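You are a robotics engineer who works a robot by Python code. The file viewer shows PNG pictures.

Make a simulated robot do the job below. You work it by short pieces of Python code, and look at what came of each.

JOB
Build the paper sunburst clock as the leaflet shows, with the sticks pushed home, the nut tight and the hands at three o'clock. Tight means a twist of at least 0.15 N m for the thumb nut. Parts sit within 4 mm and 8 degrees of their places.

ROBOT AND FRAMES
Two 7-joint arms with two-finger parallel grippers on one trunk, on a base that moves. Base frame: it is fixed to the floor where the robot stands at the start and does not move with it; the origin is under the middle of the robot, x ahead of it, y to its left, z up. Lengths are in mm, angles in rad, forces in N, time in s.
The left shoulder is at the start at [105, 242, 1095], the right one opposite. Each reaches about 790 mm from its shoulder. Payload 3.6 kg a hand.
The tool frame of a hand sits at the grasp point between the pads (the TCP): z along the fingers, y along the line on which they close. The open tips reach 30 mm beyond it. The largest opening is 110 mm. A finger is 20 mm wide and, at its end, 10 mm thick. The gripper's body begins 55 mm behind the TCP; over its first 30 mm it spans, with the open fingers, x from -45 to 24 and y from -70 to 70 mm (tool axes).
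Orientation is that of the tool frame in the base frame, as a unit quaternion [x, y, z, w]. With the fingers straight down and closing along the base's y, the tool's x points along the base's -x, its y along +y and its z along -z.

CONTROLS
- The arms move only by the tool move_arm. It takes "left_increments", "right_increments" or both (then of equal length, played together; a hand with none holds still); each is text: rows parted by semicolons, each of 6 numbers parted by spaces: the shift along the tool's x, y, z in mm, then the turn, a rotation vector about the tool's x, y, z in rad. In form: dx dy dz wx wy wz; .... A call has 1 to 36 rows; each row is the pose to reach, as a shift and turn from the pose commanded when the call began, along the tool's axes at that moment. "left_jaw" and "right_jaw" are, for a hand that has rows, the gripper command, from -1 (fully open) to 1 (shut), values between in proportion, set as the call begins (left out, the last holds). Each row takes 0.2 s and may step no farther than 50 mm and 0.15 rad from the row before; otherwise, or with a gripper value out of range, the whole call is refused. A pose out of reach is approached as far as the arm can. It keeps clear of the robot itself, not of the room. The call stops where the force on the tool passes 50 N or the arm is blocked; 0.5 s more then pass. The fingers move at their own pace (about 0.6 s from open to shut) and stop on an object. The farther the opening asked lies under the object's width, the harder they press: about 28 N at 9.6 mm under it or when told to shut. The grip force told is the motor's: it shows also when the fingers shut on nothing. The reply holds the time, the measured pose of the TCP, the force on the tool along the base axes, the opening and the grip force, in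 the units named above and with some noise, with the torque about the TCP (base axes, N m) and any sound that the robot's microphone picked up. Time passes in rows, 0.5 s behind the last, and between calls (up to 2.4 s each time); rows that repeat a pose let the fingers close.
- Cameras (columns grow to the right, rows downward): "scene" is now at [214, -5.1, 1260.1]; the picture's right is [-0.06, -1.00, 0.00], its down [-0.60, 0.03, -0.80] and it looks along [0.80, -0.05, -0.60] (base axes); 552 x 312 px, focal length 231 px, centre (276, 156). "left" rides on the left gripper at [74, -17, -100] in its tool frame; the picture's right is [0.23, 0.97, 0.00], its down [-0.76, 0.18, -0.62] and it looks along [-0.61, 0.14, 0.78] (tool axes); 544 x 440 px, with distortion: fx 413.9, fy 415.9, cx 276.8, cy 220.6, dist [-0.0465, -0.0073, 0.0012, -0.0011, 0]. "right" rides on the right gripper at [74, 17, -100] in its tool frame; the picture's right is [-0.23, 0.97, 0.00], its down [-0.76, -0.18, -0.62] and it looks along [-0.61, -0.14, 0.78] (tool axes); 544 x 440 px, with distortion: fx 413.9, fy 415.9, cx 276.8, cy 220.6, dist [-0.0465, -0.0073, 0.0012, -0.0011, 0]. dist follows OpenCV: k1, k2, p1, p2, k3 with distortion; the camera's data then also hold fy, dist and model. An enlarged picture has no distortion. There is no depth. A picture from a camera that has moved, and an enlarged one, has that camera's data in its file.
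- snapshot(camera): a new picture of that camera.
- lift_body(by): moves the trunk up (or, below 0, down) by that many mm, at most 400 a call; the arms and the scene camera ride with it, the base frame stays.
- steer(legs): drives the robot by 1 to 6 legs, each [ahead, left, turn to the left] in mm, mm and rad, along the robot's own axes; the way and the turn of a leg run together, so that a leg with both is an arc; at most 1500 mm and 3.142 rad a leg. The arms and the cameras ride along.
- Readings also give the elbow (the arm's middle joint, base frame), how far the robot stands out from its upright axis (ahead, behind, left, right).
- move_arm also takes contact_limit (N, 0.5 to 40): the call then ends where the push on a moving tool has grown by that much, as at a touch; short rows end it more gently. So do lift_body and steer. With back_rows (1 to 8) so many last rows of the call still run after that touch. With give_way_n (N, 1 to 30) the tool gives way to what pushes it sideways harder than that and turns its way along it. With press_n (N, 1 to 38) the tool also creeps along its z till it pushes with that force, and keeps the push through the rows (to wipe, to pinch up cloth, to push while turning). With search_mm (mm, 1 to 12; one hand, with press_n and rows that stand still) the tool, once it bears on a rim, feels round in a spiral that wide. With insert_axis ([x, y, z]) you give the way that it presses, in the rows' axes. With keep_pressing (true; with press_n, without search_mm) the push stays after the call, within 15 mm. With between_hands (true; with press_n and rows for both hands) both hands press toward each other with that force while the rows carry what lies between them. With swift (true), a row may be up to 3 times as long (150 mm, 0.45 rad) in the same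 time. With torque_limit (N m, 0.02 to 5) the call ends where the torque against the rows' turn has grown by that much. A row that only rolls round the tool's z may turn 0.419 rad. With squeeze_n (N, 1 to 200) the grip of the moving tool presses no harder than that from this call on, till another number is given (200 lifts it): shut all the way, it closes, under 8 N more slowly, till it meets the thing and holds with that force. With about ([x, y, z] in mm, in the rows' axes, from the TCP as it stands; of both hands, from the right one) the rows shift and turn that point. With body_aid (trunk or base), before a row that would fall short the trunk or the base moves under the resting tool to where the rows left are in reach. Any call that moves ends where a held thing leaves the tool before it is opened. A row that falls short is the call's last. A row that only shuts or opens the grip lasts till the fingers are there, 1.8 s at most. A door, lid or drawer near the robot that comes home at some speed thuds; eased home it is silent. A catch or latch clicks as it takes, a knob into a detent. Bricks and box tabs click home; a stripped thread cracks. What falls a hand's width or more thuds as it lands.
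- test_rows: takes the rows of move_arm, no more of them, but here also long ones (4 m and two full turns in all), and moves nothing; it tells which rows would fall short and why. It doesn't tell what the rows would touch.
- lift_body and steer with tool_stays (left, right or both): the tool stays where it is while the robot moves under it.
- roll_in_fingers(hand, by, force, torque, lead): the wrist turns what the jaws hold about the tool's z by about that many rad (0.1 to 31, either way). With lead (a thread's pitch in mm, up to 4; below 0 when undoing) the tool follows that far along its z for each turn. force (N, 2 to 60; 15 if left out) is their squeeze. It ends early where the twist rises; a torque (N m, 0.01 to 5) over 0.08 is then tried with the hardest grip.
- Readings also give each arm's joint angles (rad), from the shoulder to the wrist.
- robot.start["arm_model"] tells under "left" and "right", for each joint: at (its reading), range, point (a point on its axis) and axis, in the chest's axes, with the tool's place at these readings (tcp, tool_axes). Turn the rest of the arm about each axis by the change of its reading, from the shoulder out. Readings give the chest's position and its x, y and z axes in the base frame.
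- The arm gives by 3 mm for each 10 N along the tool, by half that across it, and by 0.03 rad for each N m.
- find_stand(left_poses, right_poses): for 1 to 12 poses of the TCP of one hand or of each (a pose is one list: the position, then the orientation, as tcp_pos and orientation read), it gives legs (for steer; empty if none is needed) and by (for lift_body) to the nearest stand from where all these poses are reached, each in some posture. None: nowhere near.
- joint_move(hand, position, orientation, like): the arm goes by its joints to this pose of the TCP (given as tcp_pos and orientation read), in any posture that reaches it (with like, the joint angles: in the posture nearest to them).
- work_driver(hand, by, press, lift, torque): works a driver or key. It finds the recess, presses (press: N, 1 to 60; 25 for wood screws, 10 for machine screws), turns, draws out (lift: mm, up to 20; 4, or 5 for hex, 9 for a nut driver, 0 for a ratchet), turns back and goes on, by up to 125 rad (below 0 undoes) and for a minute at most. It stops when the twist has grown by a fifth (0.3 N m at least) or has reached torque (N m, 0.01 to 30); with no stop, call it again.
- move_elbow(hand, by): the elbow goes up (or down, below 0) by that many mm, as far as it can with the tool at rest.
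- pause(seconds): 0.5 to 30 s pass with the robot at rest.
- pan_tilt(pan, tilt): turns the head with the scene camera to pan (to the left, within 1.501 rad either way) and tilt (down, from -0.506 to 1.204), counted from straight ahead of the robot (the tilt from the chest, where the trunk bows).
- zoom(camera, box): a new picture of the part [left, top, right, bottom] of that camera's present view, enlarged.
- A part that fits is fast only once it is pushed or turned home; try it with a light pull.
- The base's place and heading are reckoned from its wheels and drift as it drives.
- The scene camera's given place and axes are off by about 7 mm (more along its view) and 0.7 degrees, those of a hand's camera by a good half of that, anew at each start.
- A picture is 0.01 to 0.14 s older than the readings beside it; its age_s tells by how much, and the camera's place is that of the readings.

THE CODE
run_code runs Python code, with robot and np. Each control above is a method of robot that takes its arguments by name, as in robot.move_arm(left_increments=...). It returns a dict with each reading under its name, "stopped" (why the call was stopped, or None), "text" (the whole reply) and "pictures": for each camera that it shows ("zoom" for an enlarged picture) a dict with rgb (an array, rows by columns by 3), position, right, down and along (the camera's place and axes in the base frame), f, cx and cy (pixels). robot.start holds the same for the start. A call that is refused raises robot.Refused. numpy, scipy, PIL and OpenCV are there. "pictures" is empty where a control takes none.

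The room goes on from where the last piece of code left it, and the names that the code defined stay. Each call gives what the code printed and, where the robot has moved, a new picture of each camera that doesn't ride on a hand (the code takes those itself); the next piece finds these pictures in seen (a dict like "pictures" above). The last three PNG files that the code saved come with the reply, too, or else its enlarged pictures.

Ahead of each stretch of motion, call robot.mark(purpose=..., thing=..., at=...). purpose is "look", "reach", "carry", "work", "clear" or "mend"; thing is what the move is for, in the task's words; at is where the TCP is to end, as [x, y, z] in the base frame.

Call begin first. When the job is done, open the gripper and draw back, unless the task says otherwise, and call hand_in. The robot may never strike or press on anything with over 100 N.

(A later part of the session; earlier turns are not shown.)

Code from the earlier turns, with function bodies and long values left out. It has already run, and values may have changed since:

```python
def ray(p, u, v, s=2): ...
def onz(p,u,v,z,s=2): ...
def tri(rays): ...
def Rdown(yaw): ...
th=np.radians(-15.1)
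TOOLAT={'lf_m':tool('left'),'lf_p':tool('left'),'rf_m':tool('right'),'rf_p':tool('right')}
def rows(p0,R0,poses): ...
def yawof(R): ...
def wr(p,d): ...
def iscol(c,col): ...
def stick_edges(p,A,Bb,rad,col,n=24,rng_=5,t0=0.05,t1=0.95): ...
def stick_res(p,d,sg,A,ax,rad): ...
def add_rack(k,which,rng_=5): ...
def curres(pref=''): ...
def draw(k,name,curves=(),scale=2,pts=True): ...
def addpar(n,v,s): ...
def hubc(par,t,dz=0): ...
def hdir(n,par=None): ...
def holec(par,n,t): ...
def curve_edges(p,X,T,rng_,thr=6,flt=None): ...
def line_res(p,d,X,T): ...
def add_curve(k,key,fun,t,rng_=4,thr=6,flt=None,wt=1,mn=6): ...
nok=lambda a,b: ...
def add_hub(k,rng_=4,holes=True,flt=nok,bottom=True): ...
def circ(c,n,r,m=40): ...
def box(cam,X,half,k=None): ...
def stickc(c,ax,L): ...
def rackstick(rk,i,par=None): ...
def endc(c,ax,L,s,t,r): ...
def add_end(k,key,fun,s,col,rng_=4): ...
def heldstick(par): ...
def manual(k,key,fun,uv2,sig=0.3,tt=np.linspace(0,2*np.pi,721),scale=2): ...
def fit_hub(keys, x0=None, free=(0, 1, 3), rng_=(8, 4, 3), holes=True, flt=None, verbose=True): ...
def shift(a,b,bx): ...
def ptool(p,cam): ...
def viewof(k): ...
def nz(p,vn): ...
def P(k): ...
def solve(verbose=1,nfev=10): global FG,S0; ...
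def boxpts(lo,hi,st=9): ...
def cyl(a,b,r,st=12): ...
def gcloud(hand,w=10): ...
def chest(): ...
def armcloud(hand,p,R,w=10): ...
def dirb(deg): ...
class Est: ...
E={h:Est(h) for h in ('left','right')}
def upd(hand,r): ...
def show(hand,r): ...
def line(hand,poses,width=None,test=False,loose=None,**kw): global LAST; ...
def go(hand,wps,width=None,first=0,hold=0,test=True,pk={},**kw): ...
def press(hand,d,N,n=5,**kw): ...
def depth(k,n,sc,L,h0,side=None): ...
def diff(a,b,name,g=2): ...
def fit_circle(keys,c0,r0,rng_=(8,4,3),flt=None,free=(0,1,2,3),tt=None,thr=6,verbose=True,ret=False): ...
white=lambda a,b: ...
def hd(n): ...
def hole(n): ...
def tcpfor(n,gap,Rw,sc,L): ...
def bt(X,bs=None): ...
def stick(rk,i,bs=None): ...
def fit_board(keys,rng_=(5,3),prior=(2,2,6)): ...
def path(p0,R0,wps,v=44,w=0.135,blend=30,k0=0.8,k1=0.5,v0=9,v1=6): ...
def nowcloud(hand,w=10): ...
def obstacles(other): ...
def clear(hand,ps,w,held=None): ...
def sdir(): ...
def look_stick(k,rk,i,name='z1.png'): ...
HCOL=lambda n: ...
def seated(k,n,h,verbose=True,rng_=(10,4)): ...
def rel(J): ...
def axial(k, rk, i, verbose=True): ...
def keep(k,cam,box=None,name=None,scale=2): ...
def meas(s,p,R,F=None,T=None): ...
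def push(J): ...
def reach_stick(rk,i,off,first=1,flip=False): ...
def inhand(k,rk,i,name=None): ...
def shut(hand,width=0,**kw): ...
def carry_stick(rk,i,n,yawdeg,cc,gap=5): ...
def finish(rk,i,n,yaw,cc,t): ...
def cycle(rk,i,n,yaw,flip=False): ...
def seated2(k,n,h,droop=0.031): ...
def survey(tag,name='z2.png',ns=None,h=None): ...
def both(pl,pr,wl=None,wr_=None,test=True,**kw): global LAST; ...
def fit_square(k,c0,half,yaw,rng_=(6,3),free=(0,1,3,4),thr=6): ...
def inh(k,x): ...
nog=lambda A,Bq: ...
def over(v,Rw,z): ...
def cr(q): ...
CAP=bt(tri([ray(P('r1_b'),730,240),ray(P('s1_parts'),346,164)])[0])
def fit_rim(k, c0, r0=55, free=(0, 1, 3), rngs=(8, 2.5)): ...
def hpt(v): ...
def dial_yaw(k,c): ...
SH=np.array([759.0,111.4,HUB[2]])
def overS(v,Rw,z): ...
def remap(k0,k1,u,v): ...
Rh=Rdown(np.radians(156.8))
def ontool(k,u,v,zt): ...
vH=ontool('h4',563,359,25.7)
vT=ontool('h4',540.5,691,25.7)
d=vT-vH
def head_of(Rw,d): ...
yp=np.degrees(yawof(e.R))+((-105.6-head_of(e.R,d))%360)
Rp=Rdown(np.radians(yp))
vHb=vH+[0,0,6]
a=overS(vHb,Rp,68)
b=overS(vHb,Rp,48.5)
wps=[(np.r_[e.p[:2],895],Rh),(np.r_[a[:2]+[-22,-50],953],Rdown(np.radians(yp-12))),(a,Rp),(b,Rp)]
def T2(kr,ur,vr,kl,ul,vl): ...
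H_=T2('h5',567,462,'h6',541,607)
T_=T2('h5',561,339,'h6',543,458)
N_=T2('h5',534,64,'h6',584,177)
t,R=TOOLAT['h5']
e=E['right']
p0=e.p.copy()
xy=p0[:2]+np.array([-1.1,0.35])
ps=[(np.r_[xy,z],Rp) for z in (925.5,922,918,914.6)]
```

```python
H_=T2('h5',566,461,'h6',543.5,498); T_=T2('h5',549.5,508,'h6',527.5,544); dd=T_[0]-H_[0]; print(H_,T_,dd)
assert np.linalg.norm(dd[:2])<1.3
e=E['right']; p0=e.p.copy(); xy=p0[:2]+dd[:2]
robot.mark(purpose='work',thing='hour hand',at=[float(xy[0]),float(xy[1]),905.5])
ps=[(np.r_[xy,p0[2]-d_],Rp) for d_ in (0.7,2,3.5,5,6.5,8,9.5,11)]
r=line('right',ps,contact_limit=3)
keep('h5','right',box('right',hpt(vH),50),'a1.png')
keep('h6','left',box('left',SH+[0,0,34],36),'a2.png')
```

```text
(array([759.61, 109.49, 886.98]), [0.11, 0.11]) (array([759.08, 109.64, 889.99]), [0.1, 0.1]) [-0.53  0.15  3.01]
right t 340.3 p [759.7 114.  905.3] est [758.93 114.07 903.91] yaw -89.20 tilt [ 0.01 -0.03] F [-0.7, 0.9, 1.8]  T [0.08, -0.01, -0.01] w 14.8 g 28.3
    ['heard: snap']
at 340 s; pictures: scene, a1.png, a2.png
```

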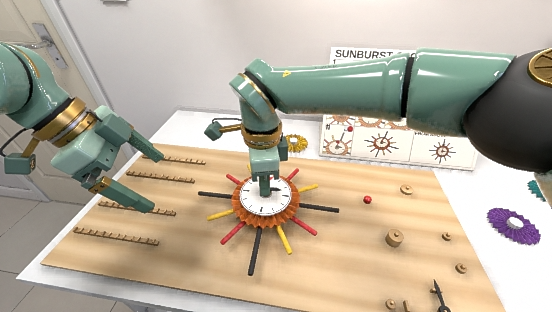

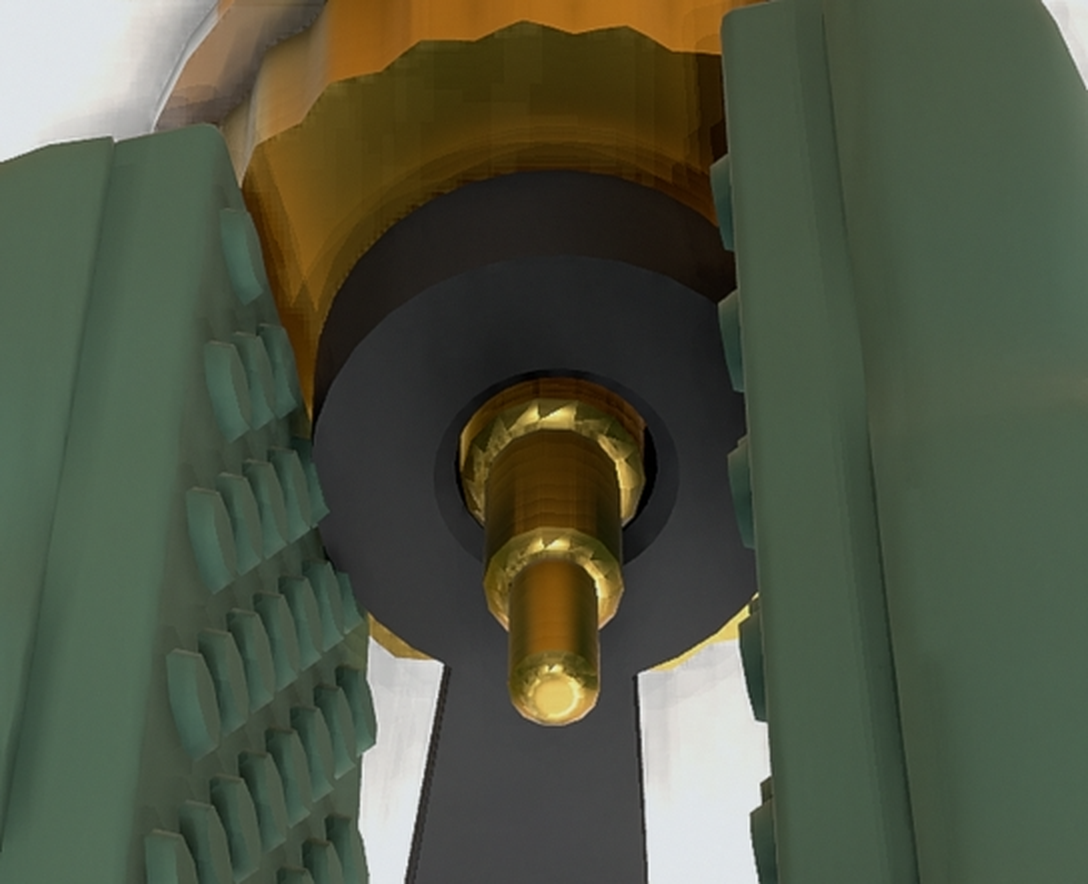

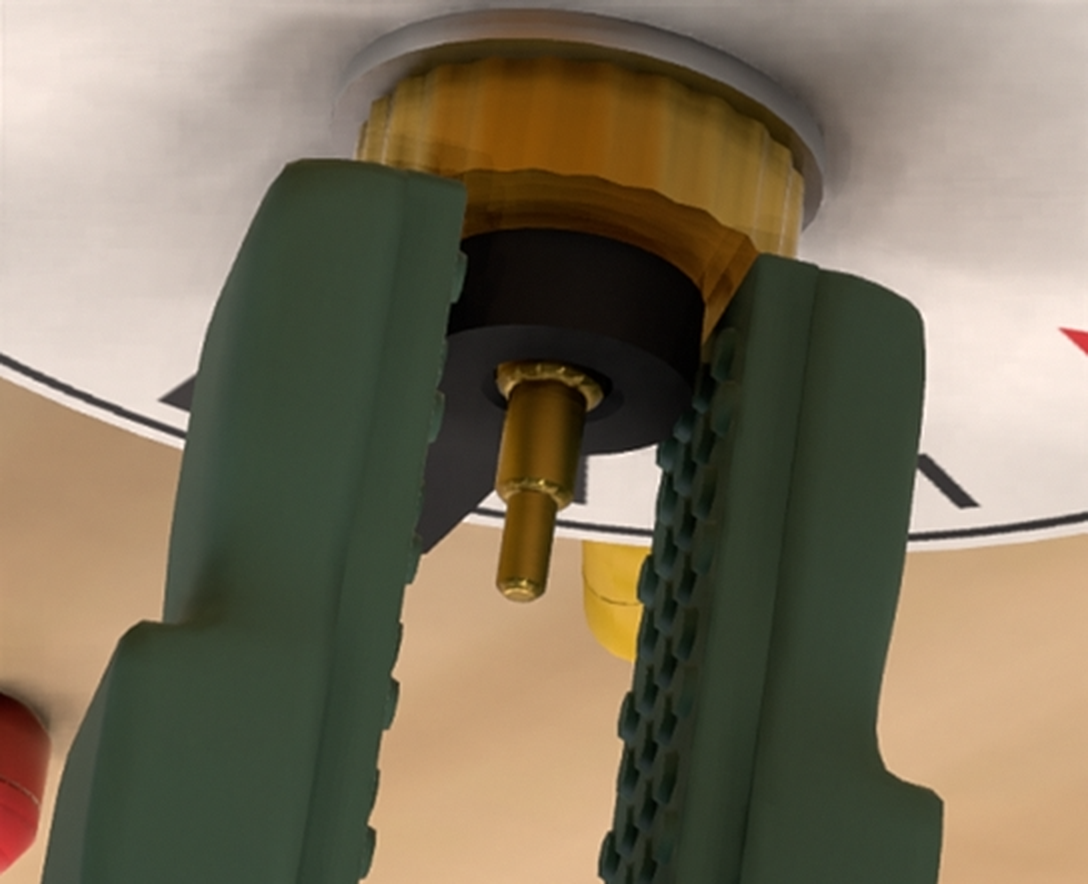

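```python
bR=box('right',hpt(vH),50); bL=box('left',SH+[0,0,34],36)
keep('q0','left',bL)
r=press('right',[0,0,-1],6,n=4)
keep('h5','right',bR,'a1.png')
keep('q1','left',bL,'a2.png')
```

```text
right t 341.3 p [759.6 114.  905.2] est [759.04 114.09 903.25] yaw -89.21 tilt [ 0.   -0.05] F [-0.3, -1.1, 6.1] [-0.01, -0.28, 5.57] T [0.0, -0.06, -0.01] w 14.9 g 27.6
at 341 s; pictures: scene, a1.png, a2.png
```

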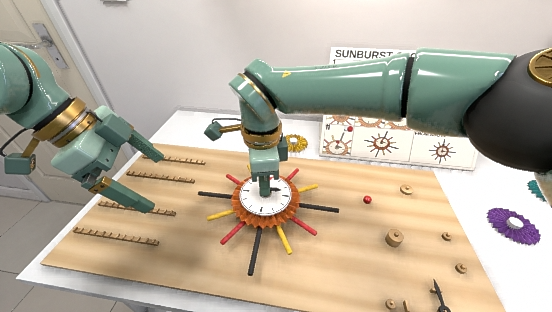

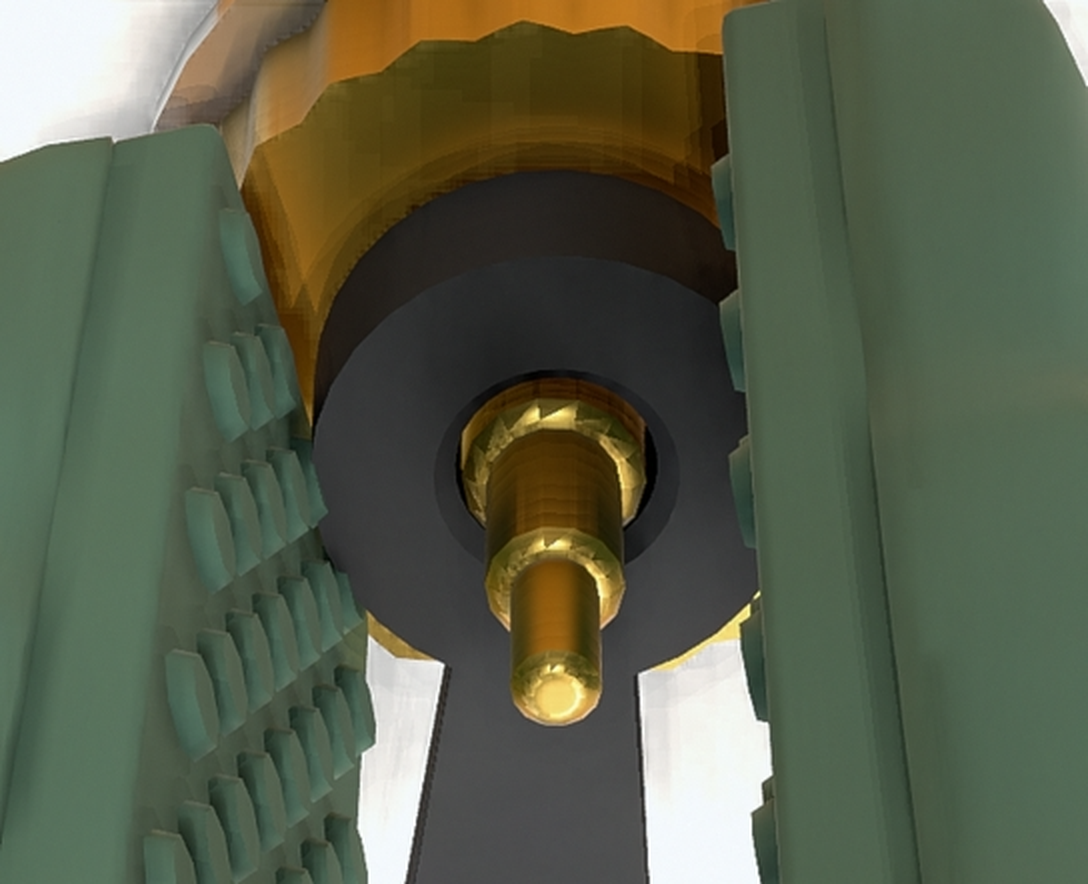

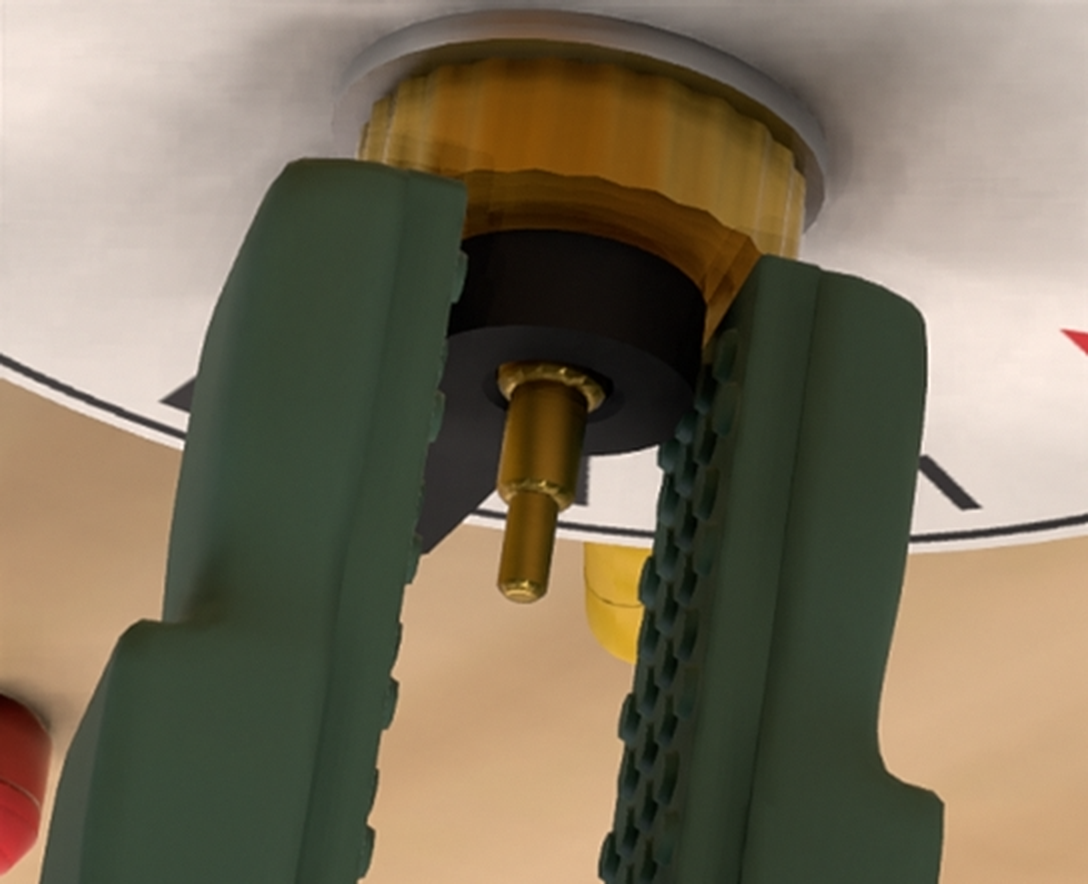

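```python
e=E['right']; p0=e.p.copy()
r=line('right',[(p0+[0,0,d_],Rp) for d_ in (1.5,2.7,2.7,2.7)])
keep('q2','left',bL,'a2.png')
keep('s1','scene',[210,165,324,229],'a3.png')
```

```text
right t 342.2 p [759.7 114.2 905.4] est [759.15 114.08 905.48] yaw -89.20 tilt [-0.02 -0.04] F [1.0, 0.0, -0.7] [0.81, 0.39, -0.48] T [0.03, -0.08, -0.01] w 14.9 g 27.9
at 342 s; pictures: scene, a2.png, a3.png
```

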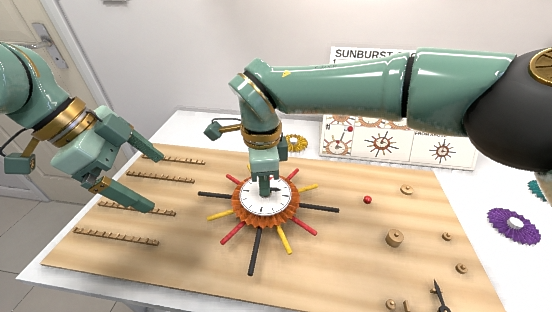

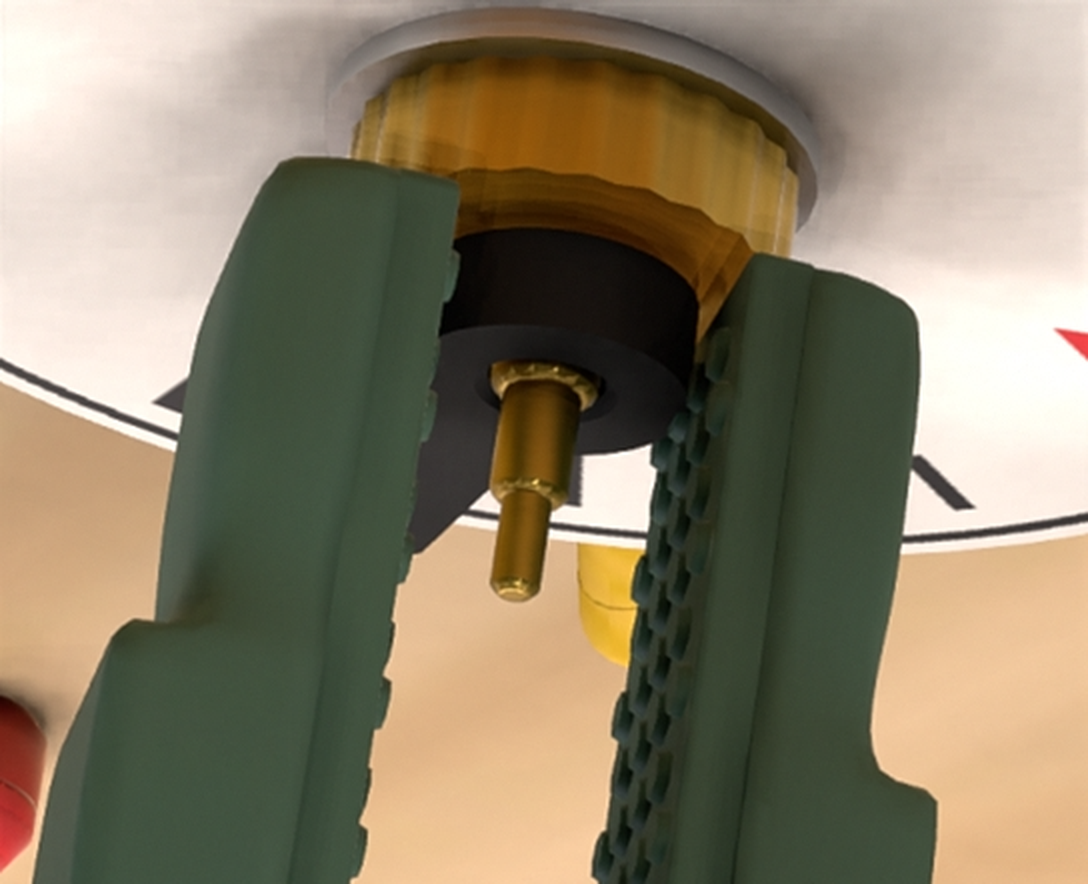

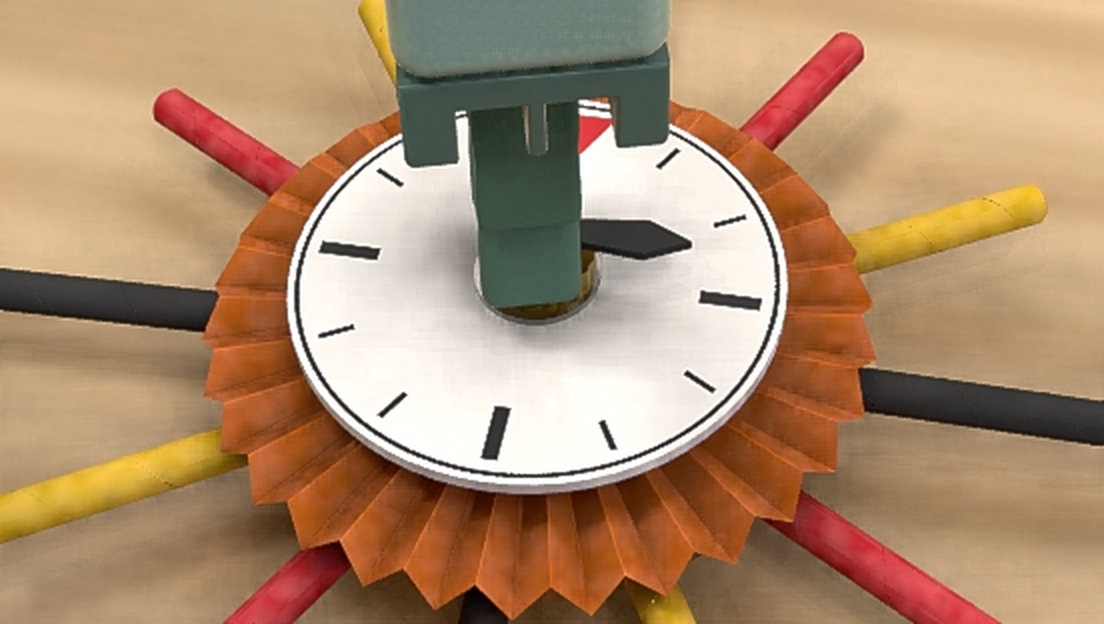

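```python
p=P('s1'); c=fit_rim('s1',SH+[0,0,16.5],free=(0,1)); tip=onz(p,692,244,847.5+33); dd=tip-c[:3]; print(tip,np.linalg.norm(dd[:2]),np.degrees(np.arctan2(dd[1],dd[0])-th))
e=E['right']; p0=e.p.copy()
r=line('right',[(p0+[0,0,0.8],Rp)]*3)
keep('q3','left',bL,'a2.png')
```

```text
rim [758.68 112.5  863.99  55.  ] n 146 med 0.15
[749.61  79.18 880.5 ] 34.5255971435676 -90.14028138187939
right t 342.9 p [759.7 114.2 905.4] est [759.23 114.08 905.85] yaw -89.21 tilt [-0.02 -0.04] F [0.5, 0.4, -1.1] [0.87, -0.16, -1.01] T [0.02, -0.07, -0.02] w 14.9 g 28.3
at 343 s; pictures: scene, a2.png
```

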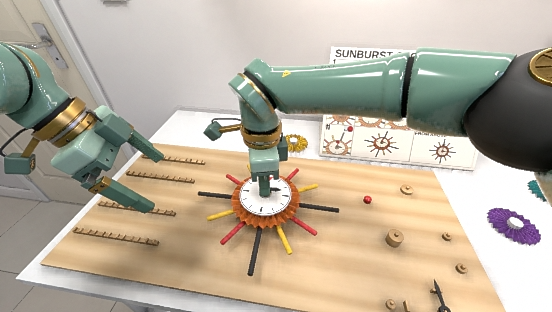

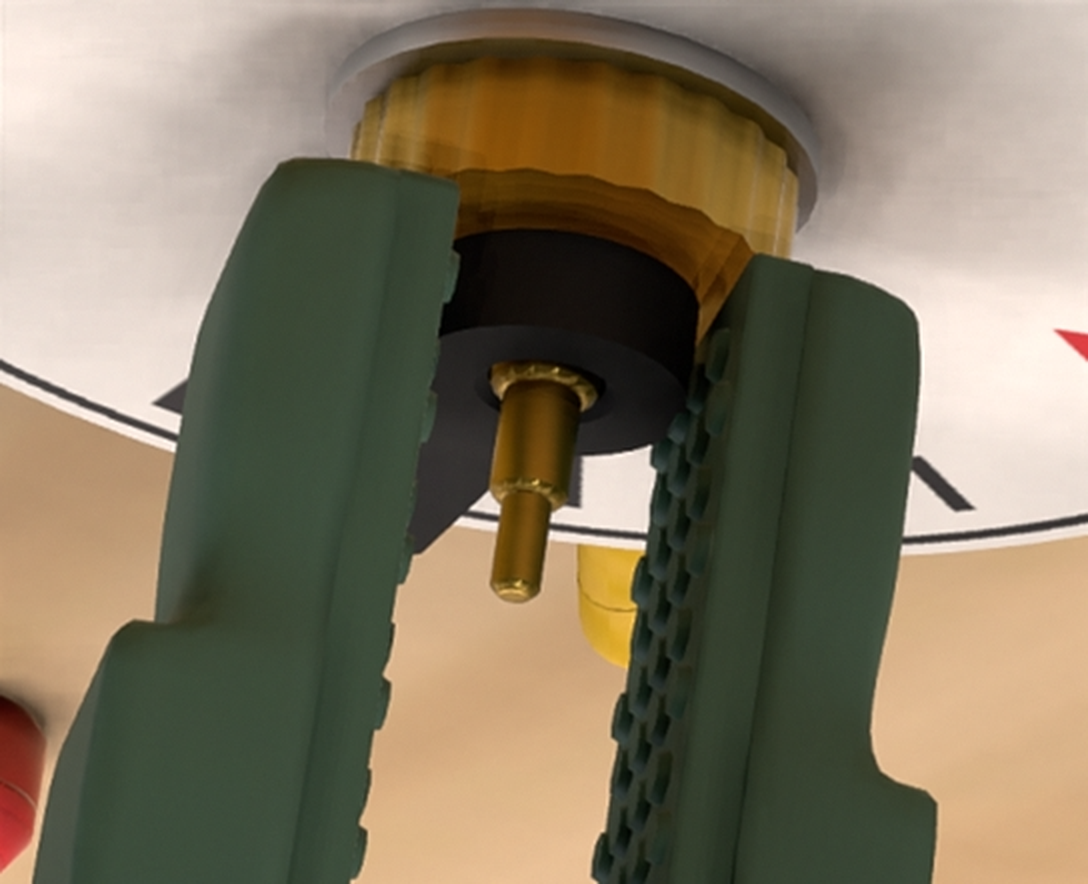

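```python
keep('m0','scene',[400,262,488,312],'a1.png')
p=P('m0')
MH=np.array([519.6,-151.7,825.0]); Rm=Rdown(np.radians(165))
e=E['right']
tg=np.r_[MH[:2],876]
wps=[(np.r_[e.p[:2],952],e.R),(np.r_[tg[:2]+[30,35],938],Rdown(np.radians(172))),(tg,Rm)]
ps=path(e.p,e.R,wps,blend=[14,45]); print(np.array([np.r_[p,np.degrees(yawof(R))] for p,R in ps]).round())
t=robot.test_rows(right_increments=rows(e.p,e.R,ps+[(np.r_[MH[:2],850],Rm)])); print(t['text'])
print(clear('right',ps[2:],30))
```

```text
[[ 759.  114.  919.  -89.]
 [ 758.  112.  947.  -90.]
 [ 742.   95.  951.  -97.]
 [ 726.   78.  950. -105.]
 [ 710.   60.  949. -112.]
 [ 695.   43.  948. -120.]
 [ 679.   26.  947. -127.]
 [ 663.    8.  946. -135.]
 [ 647.   -9.  945. -142.]
 [ 632.  -27.  943. -149.]
 [ 616.  -44.  942. -157.]
 [ 600.  -61.  941. -164.]
 [ 584.  -79.  940. -172.]
 [ 568.  -97.  938. -179.]
 [ 550. -117.  927.  173.]
 [ 535. -134.  907.  169.]
 [ 527. -143.  892.  167.]
 [ 522. -148.  882.  166.]
 [ 520. -152.  876.  165.]]
every row is in reach
[104. 162.  29.]
at 343 s; pictures: scene, a1.png
```

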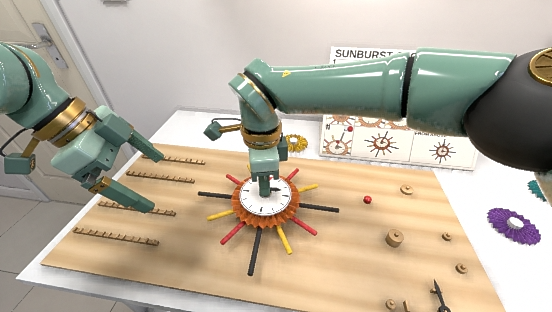

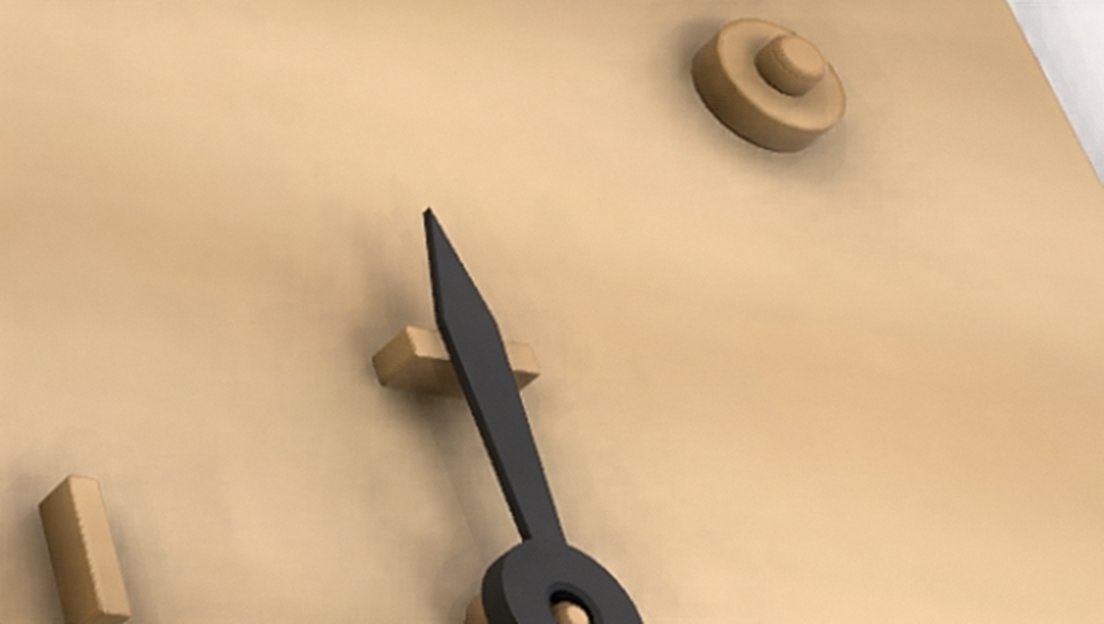

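```python
robot.mark(purpose='clear',thing='hour hand',at=[float(e.p[0]),float(e.p[1]),950.0])
r=shut('right',30)
assert r['right_grip_width']>26
robot.mark(purpose='reach',thing='minute hand',at=[float(MH[0]),float(MH[1]),850.5])
wps=[(np.r_[e.p[:2],952],e.R),(np.r_[tg[:2]+[30,35],938],Rdown(np.radians(172))),(tg,Rm)]
r=go('right',wps,pk=dict(blend=[14,45]))
keep('m1','right',box('right',MH+dirb(0)*18,130),'a1.png')
keep('s1','scene',[210,165,324,229],'a3.png')
print(r['right_joint angles'])
```

```text
right t 343.7 p [758.7 114.8 904.4] est [759.12 114.16 905.6 ] yaw -89.20 tilt [-0.03 -0.06] F [0.3, 0.3, -0.3] [0.23, 0.01, -0.44] T [-0.02, 0.03, 0.0] w 30.0 g 0.0
right t 348.1 p [ 519.5 -152.9  876. ] est [ 519.32 -152.63  876.38] yaw 165.02 tilt [-0.06 -0.  ] F [0.5, 0.1, -0.4]  T [0.01, 0.02, -0.03] w 30.0 g 0.1
[2.248, 1.033, -2.152, 2.423, -2.021, 1.517, 0.885]
at 348 s; pictures: scene, a1.png, a3.png
```

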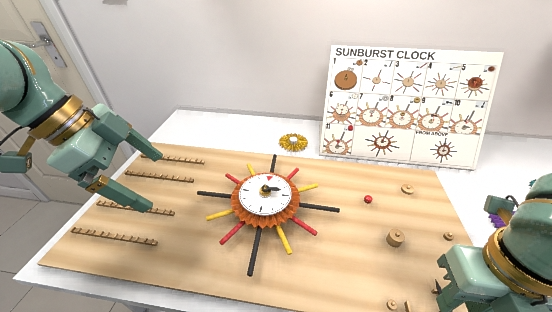

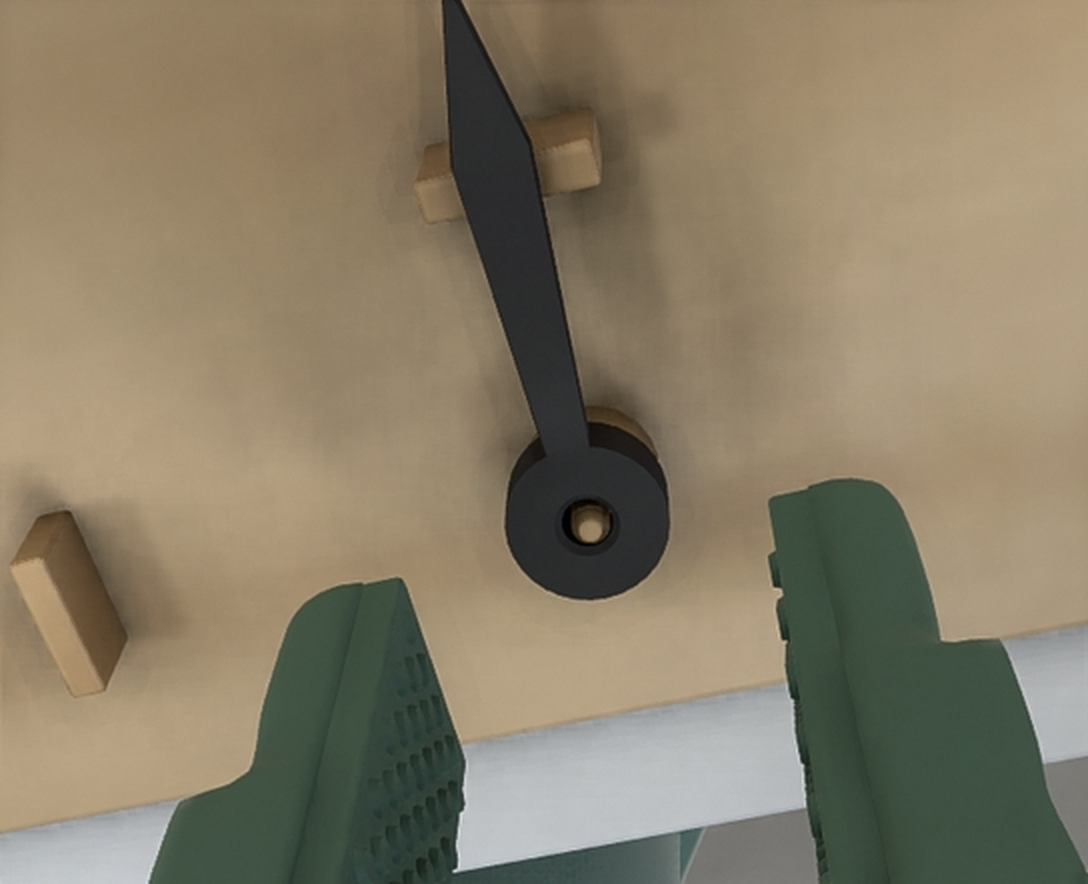

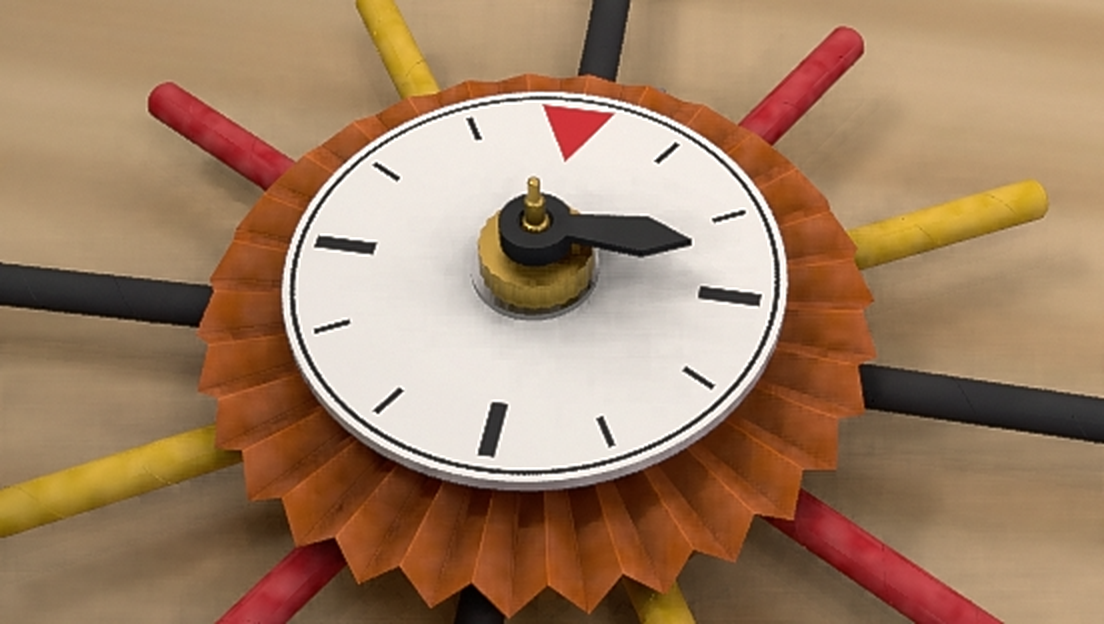

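```python
for zt in (50,51.4,53,55):
    a=ontool('m1',588,525,zt); b=ontool('m1',491,153,zt); print(zt,a,np.degrees(np.arctan2(*(b-a)[1::-1])),'dia',np.linalg.norm(ontool('m1',505,520,zt)-ontool('m1',670,520,zt)))
print(tri([ray(P('m1'),588,525),ray(P('m0'),568,610)]), tri([ray(P('m1'),548,456),ray(P('m0'),529,541)]))
keep('m2','right',box('right',MH,45),'a1.png')
keep('c0','scene',box('scene',CAP,25),'a2.png'); print(CAP)
p=P('s1'); c=fit_rim('s1',SH+[0,0,16.5],free=(0,1)); tip=onz(p,692,241,847.5+33); dd=tip-c[:3]; print(tip,np.linalg.norm(dd[:2]),np.degrees(np.arctan2(dd[1],dd[0])-th))
```

```text
50 [ 1.5  -1.68 50.  ] 0.01941742722833814 dia 15.850821755953792
51.4 [ 0.85 -1.86 51.4 ] 0.019417427228335386 dia 15.997577152924826
53 [ 0.11 -2.06 53.  ] 0.019417427228338887 dia 16.16529760660601
55 [-0.81 -2.3  55.  ] 0.019417427228331778 dia 16.374948173707484
(array([ 519.98, -151.52,  824.95]), [0.12, 0.12]) (array([ 527.8 , -151.61,  824.85]), [0.04, 0.04])
[ 749.21 -122.77  826.25]
rim [758.9  112.35 863.99  55.  ] n 180 med 0.18
[748.89  78.87 880.5 ] 34.940511087717006 -91.53917553988839
at 348 s; pictures: a1.png, a2.png
```

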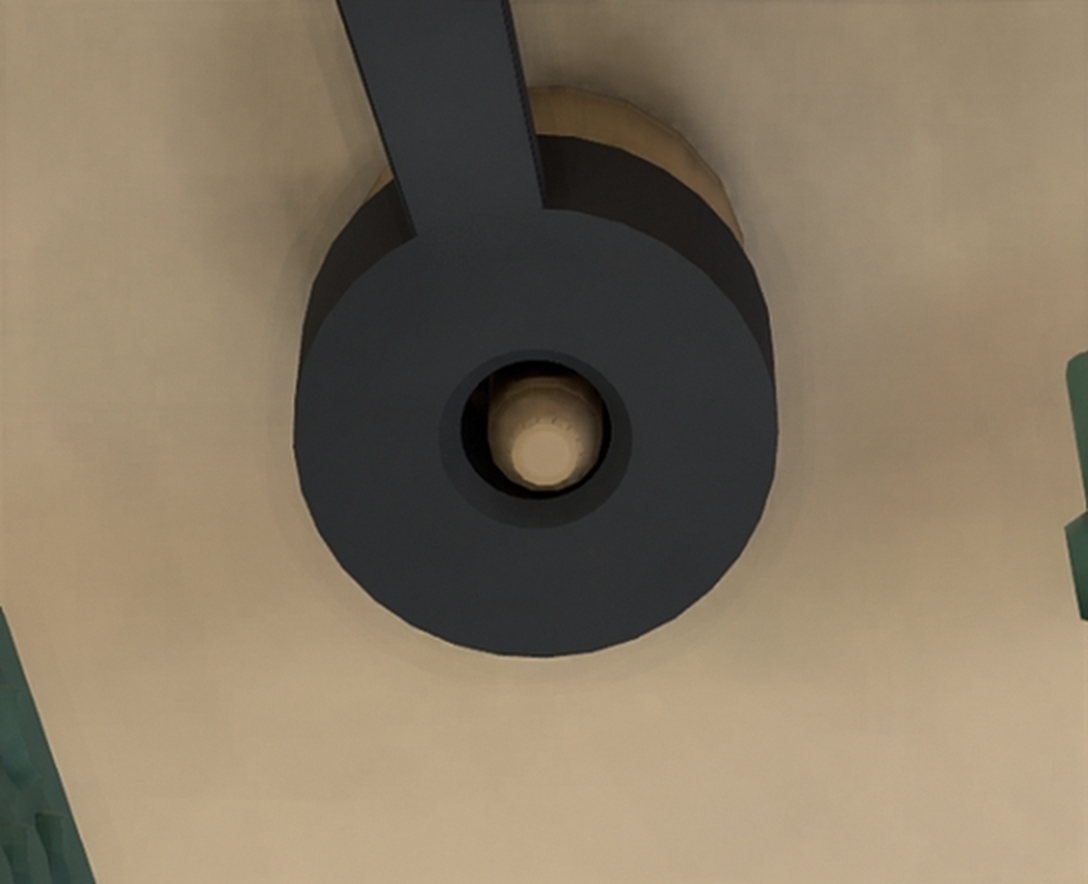

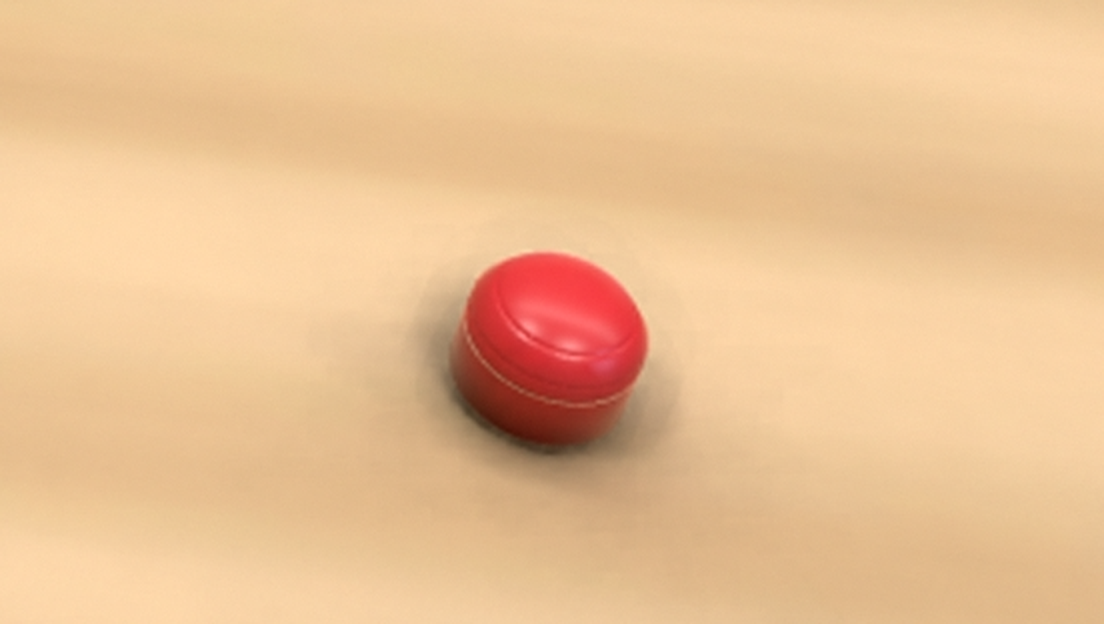

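```python
e=E['right']
tg=e.p+e.R@np.array([0.85,-1.75,0]); tg[2]=850.6
robot.mark(purpose='reach',thing='minute hand',at=[float(a) for a in tg])
r=go('right',[(tg,Rm)],width=25)
keep('m3','right',box('right',hpt(np.array([0,0,25.6])),60),'a1.png')
t,R=TOOLAT['m3']
xo=fit_circle(['m3'],t+R@np.array([0,0,25.6]),8,rng_=(25,8,3),thr=3,free=(0,1,3),tt=lambda p,x:np.radians(np.linspace(60,270,70))); inh('m3',xo)
draw('m3','a1.png',[circ(xo[:3],[0,0,1],xo[3]),circ(xo[:3],[0,0,1],3.15),circ(xo[:3]-[0,0,6],[0,0,1],8)],pts=False)
```

```text
right t 349.0 p [ 521.1 -150.4  849.4] est [ 520.88 -150.69  850.34] yaw 165.03 tilt [-0.04  0.02] F [1.0, 0.3, 0.5]  T [0.0, -0.04, -0.01] w 24.8 g 0.0
circle [ 521.03 -150.87  825.01    8.02] n 72 med 0.01
   in tool [-0.09  1.12 25.6 ]
at 349 s; pictures: scene, a1.png
```

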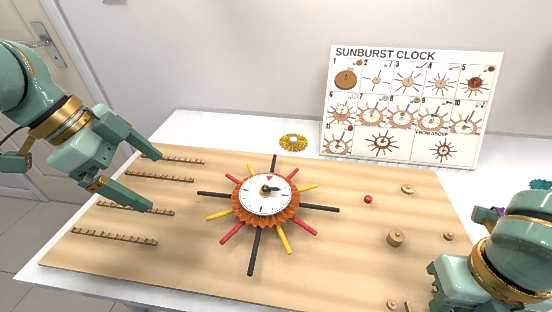

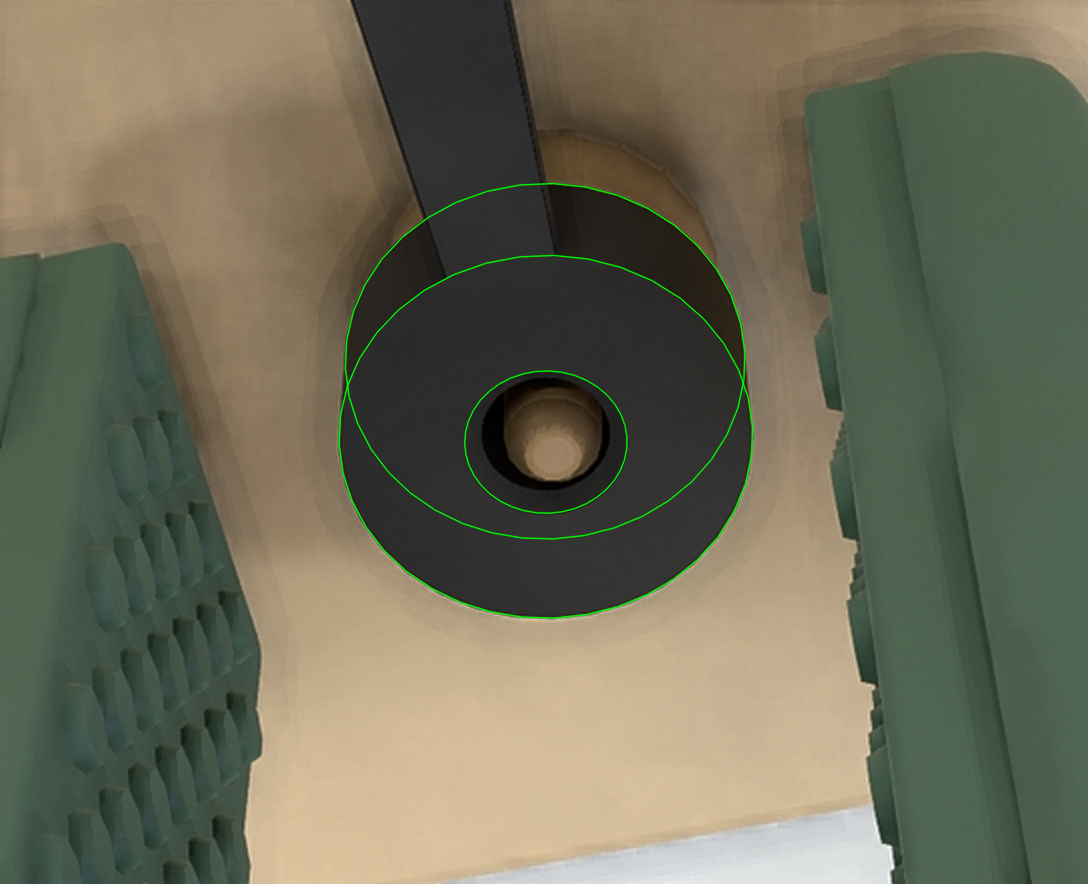

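```python
e=E['right']; tg=e.p+e.R@np.array([0,1.2,0])
r=line('right',[(tg,Rm)]*3,width=0)
keep('m4','right',box('right',hpt(np.array([0,0,25.6])),60),'a1.png')
keep('m5','right',box('right',hpt(np.array([22,0,25.6])),170),'a2.png')
t,R=TOOLAT['m4']
xo=fit_circle(['m4'],t+R@np.array([0,0,25.6]),8,rng_=(16,8,3),thr=3,free=(0,1,3),tt=lambda p,x:np.radians(np.linspace(125,205,50))); inh('m4',xo)
draw('m4','a1.png',[circ(xo[:3],[0,0,1],xo[3]),circ(xo[:3],[0,0,1],3.15),circ(xo[:3]-[0,0,6],[0,0,1],8)],pts=False)
```

```text
right t 349.7 p [ 520.7 -151.1  851.4] est [ 520.33 -151.66  850.89] yaw 164.99 tilt [0.06 0.04] F [-0.7, -0.6, -0.4] [0.09, -0.43, 0.14] T [0.0, 0.03, -0.02] w 14.7 g 28.2
circle [ 518.5  -151.33  827.02    8.  ] n 53 med 0.01
   in tool [-0.44  0.04 25.6 ]
at 350 s; pictures: scene, a2.png, a1.png
```

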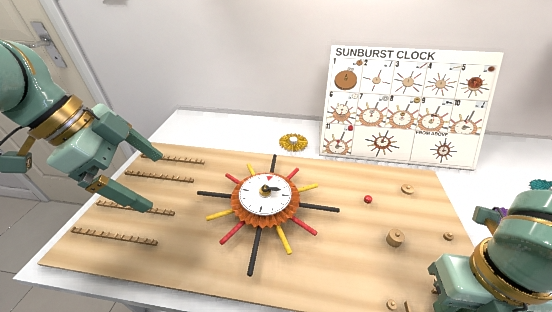

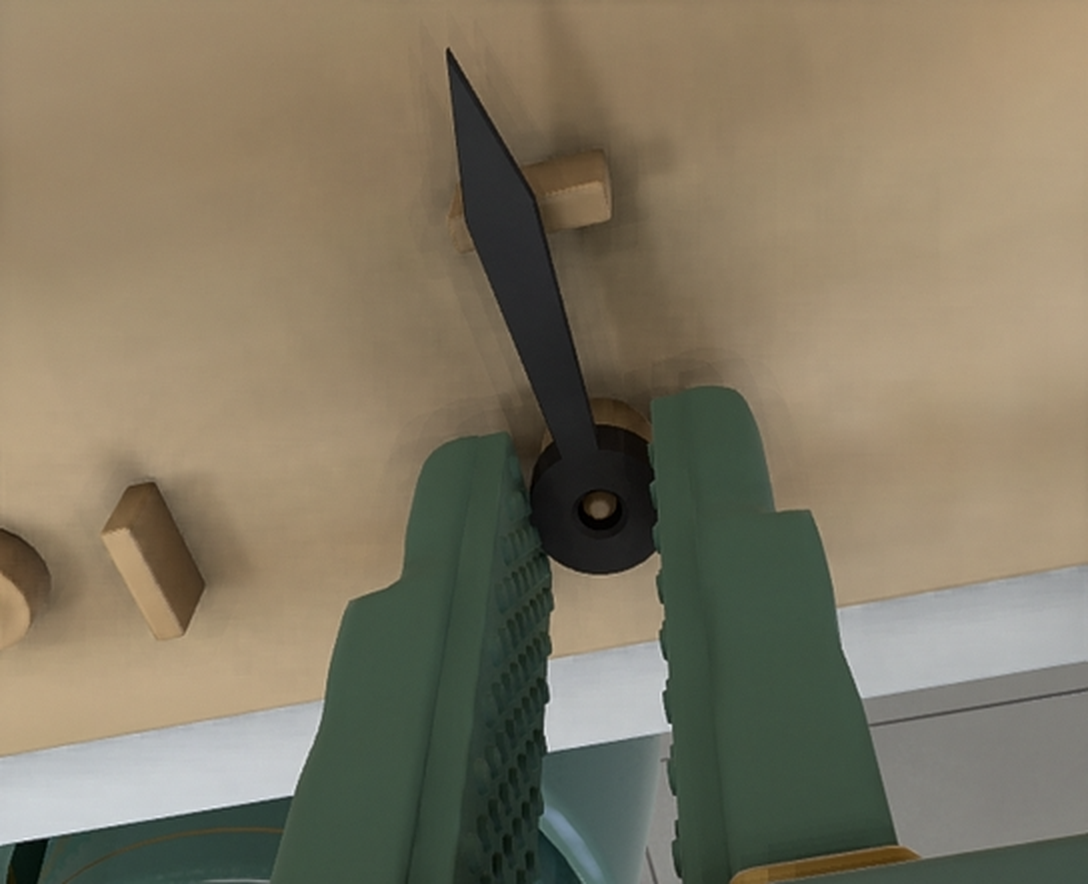

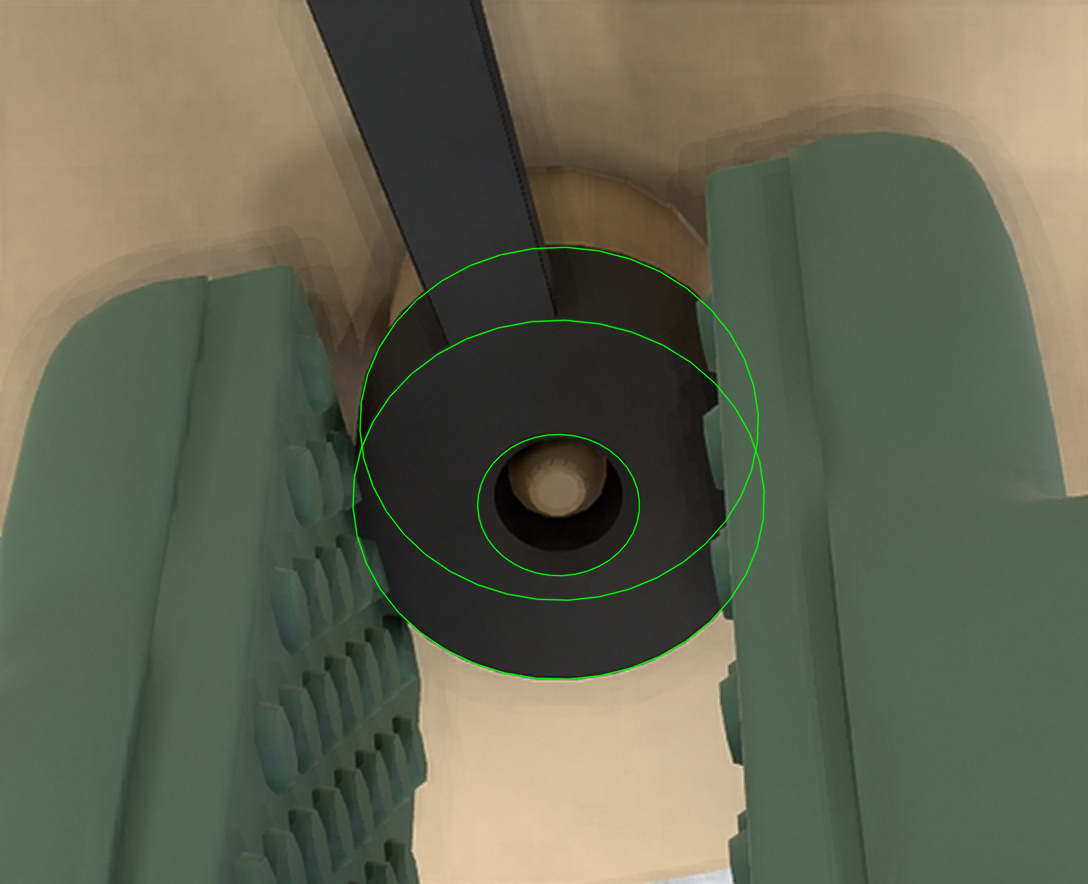

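```python
vM=ontool('m4',558.5,503,25.6); vT=ontool('m5',447.5,48,25.6); d=vT-vM; print(vM,vT,np.linalg.norm(d),np.degrees(np.arctan2(d[1],d[0])))
print('shoulder now',ontool('m5',500,211,25.6)-vM,'before',ontool('m1',491,153,51.4)-ontool('m1',588,525,51.4))
print('width now',np.linalg.norm(ontool('m5',467,220,25.6)-ontool('m5',533,202,25.6)),'before',np.linalg.norm(ontool('m1',453,164,51.4)-ontool('m1',529,143,51.4)))
e=E['right']; print('now',head_of(e.R,d))
yp=np.degrees(yawof(e.R))+(-15.7-head_of(e.R,d)); Rp=Rdown(np.radians(yp)); print(yp,head_of(Rp,d))
SPX=np.array([759.2,111.3])
vMb=vM+[0,0,6]
a=overS(vMb,Rp,68); b=overS(vMb,Rp,48.5)
wps=[(np.r_[e.p[:2],900],Rm),(np.r_[a[:2]+[-40,-45],953],Rp),(a,Rp),(b,Rp)]
ps=path(e.p,e.R,wps,blend=[25,40,12],v0=6,v1=3.5); print(np.array([np.r_[p,np.degrees(yawof(R))] for p,R in ps]).round())
print(clear('right',ps,16)); print(robot.test_rows(right_increments=rows(e.p,e.R,ps))['text'])
```

```text
[-0.33  0.08 25.6 ] [49.1  -2.37 25.6 ] 49.49569728944602 -2.8344846444378713
shoulder now [34.64 -1.8   0.  ] before [34.88  0.01  0.  ]
width now 6.655223895631897 before 6.71649471887411
now -12.171522105106087
161.4655154397319 -15.69999991583024
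[[ 520. -152.  859.  165.]
 [ 520. -152.  877.  165.]
 [ 534. -137.  903.  165.]
 [ 561. -107.  911.  164.]
 [ 589.  -77.  918.  164.]
 [ 616.  -46.  926.  163.]
 [ 644.  -16.  933.  163.]
 [ 671.   14.  940.  162.]
 [ 699.   44.  947.  162.]
 [ 726.   73.  951.  162.]
 [ 744.   94.  949.  161.]
 [ 755.  107.  947.  161.]
 [ 759.  111.  939.  161.]
 [ 760.  111.  932.  161.]
 [ 760.  111.  928.  161.]]
[104. 129.   5.]
every row is in reach
at 350 s; pictures: scene
```

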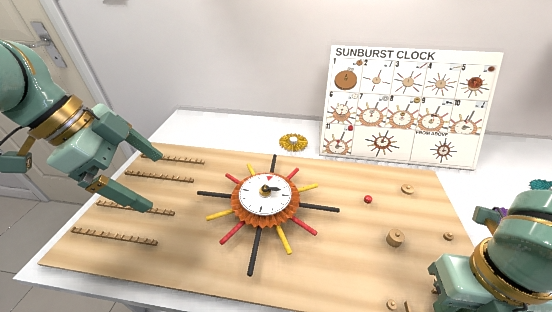

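```python
robot.mark(purpose='carry',thing='minute hand',at=[float(q) for q in overS(vMb,Rp,33)])
r=line('right',ps)
keep('m6','right',box('right',hpt(vM+[3,0,0]),50),'a1.png')
keep('m7','scene',box('scene',SH+[0,0,40],20),'a2.png')
keep('m8','left',box('left',SH+[0,0,40],45),'a3.png')
```

```text
right t 353.0 p [761.5 112.2 926.1] est [760.38 111.42 927.21] yaw 161.61 tilt [0.1  0.11] F [0.4, 0.0, -0.5]  T [0.04, 0.01, -0.03] w 14.7 g 28.2
at 353 s; pictures: scene, a1.png, a2.png, a3.png
```

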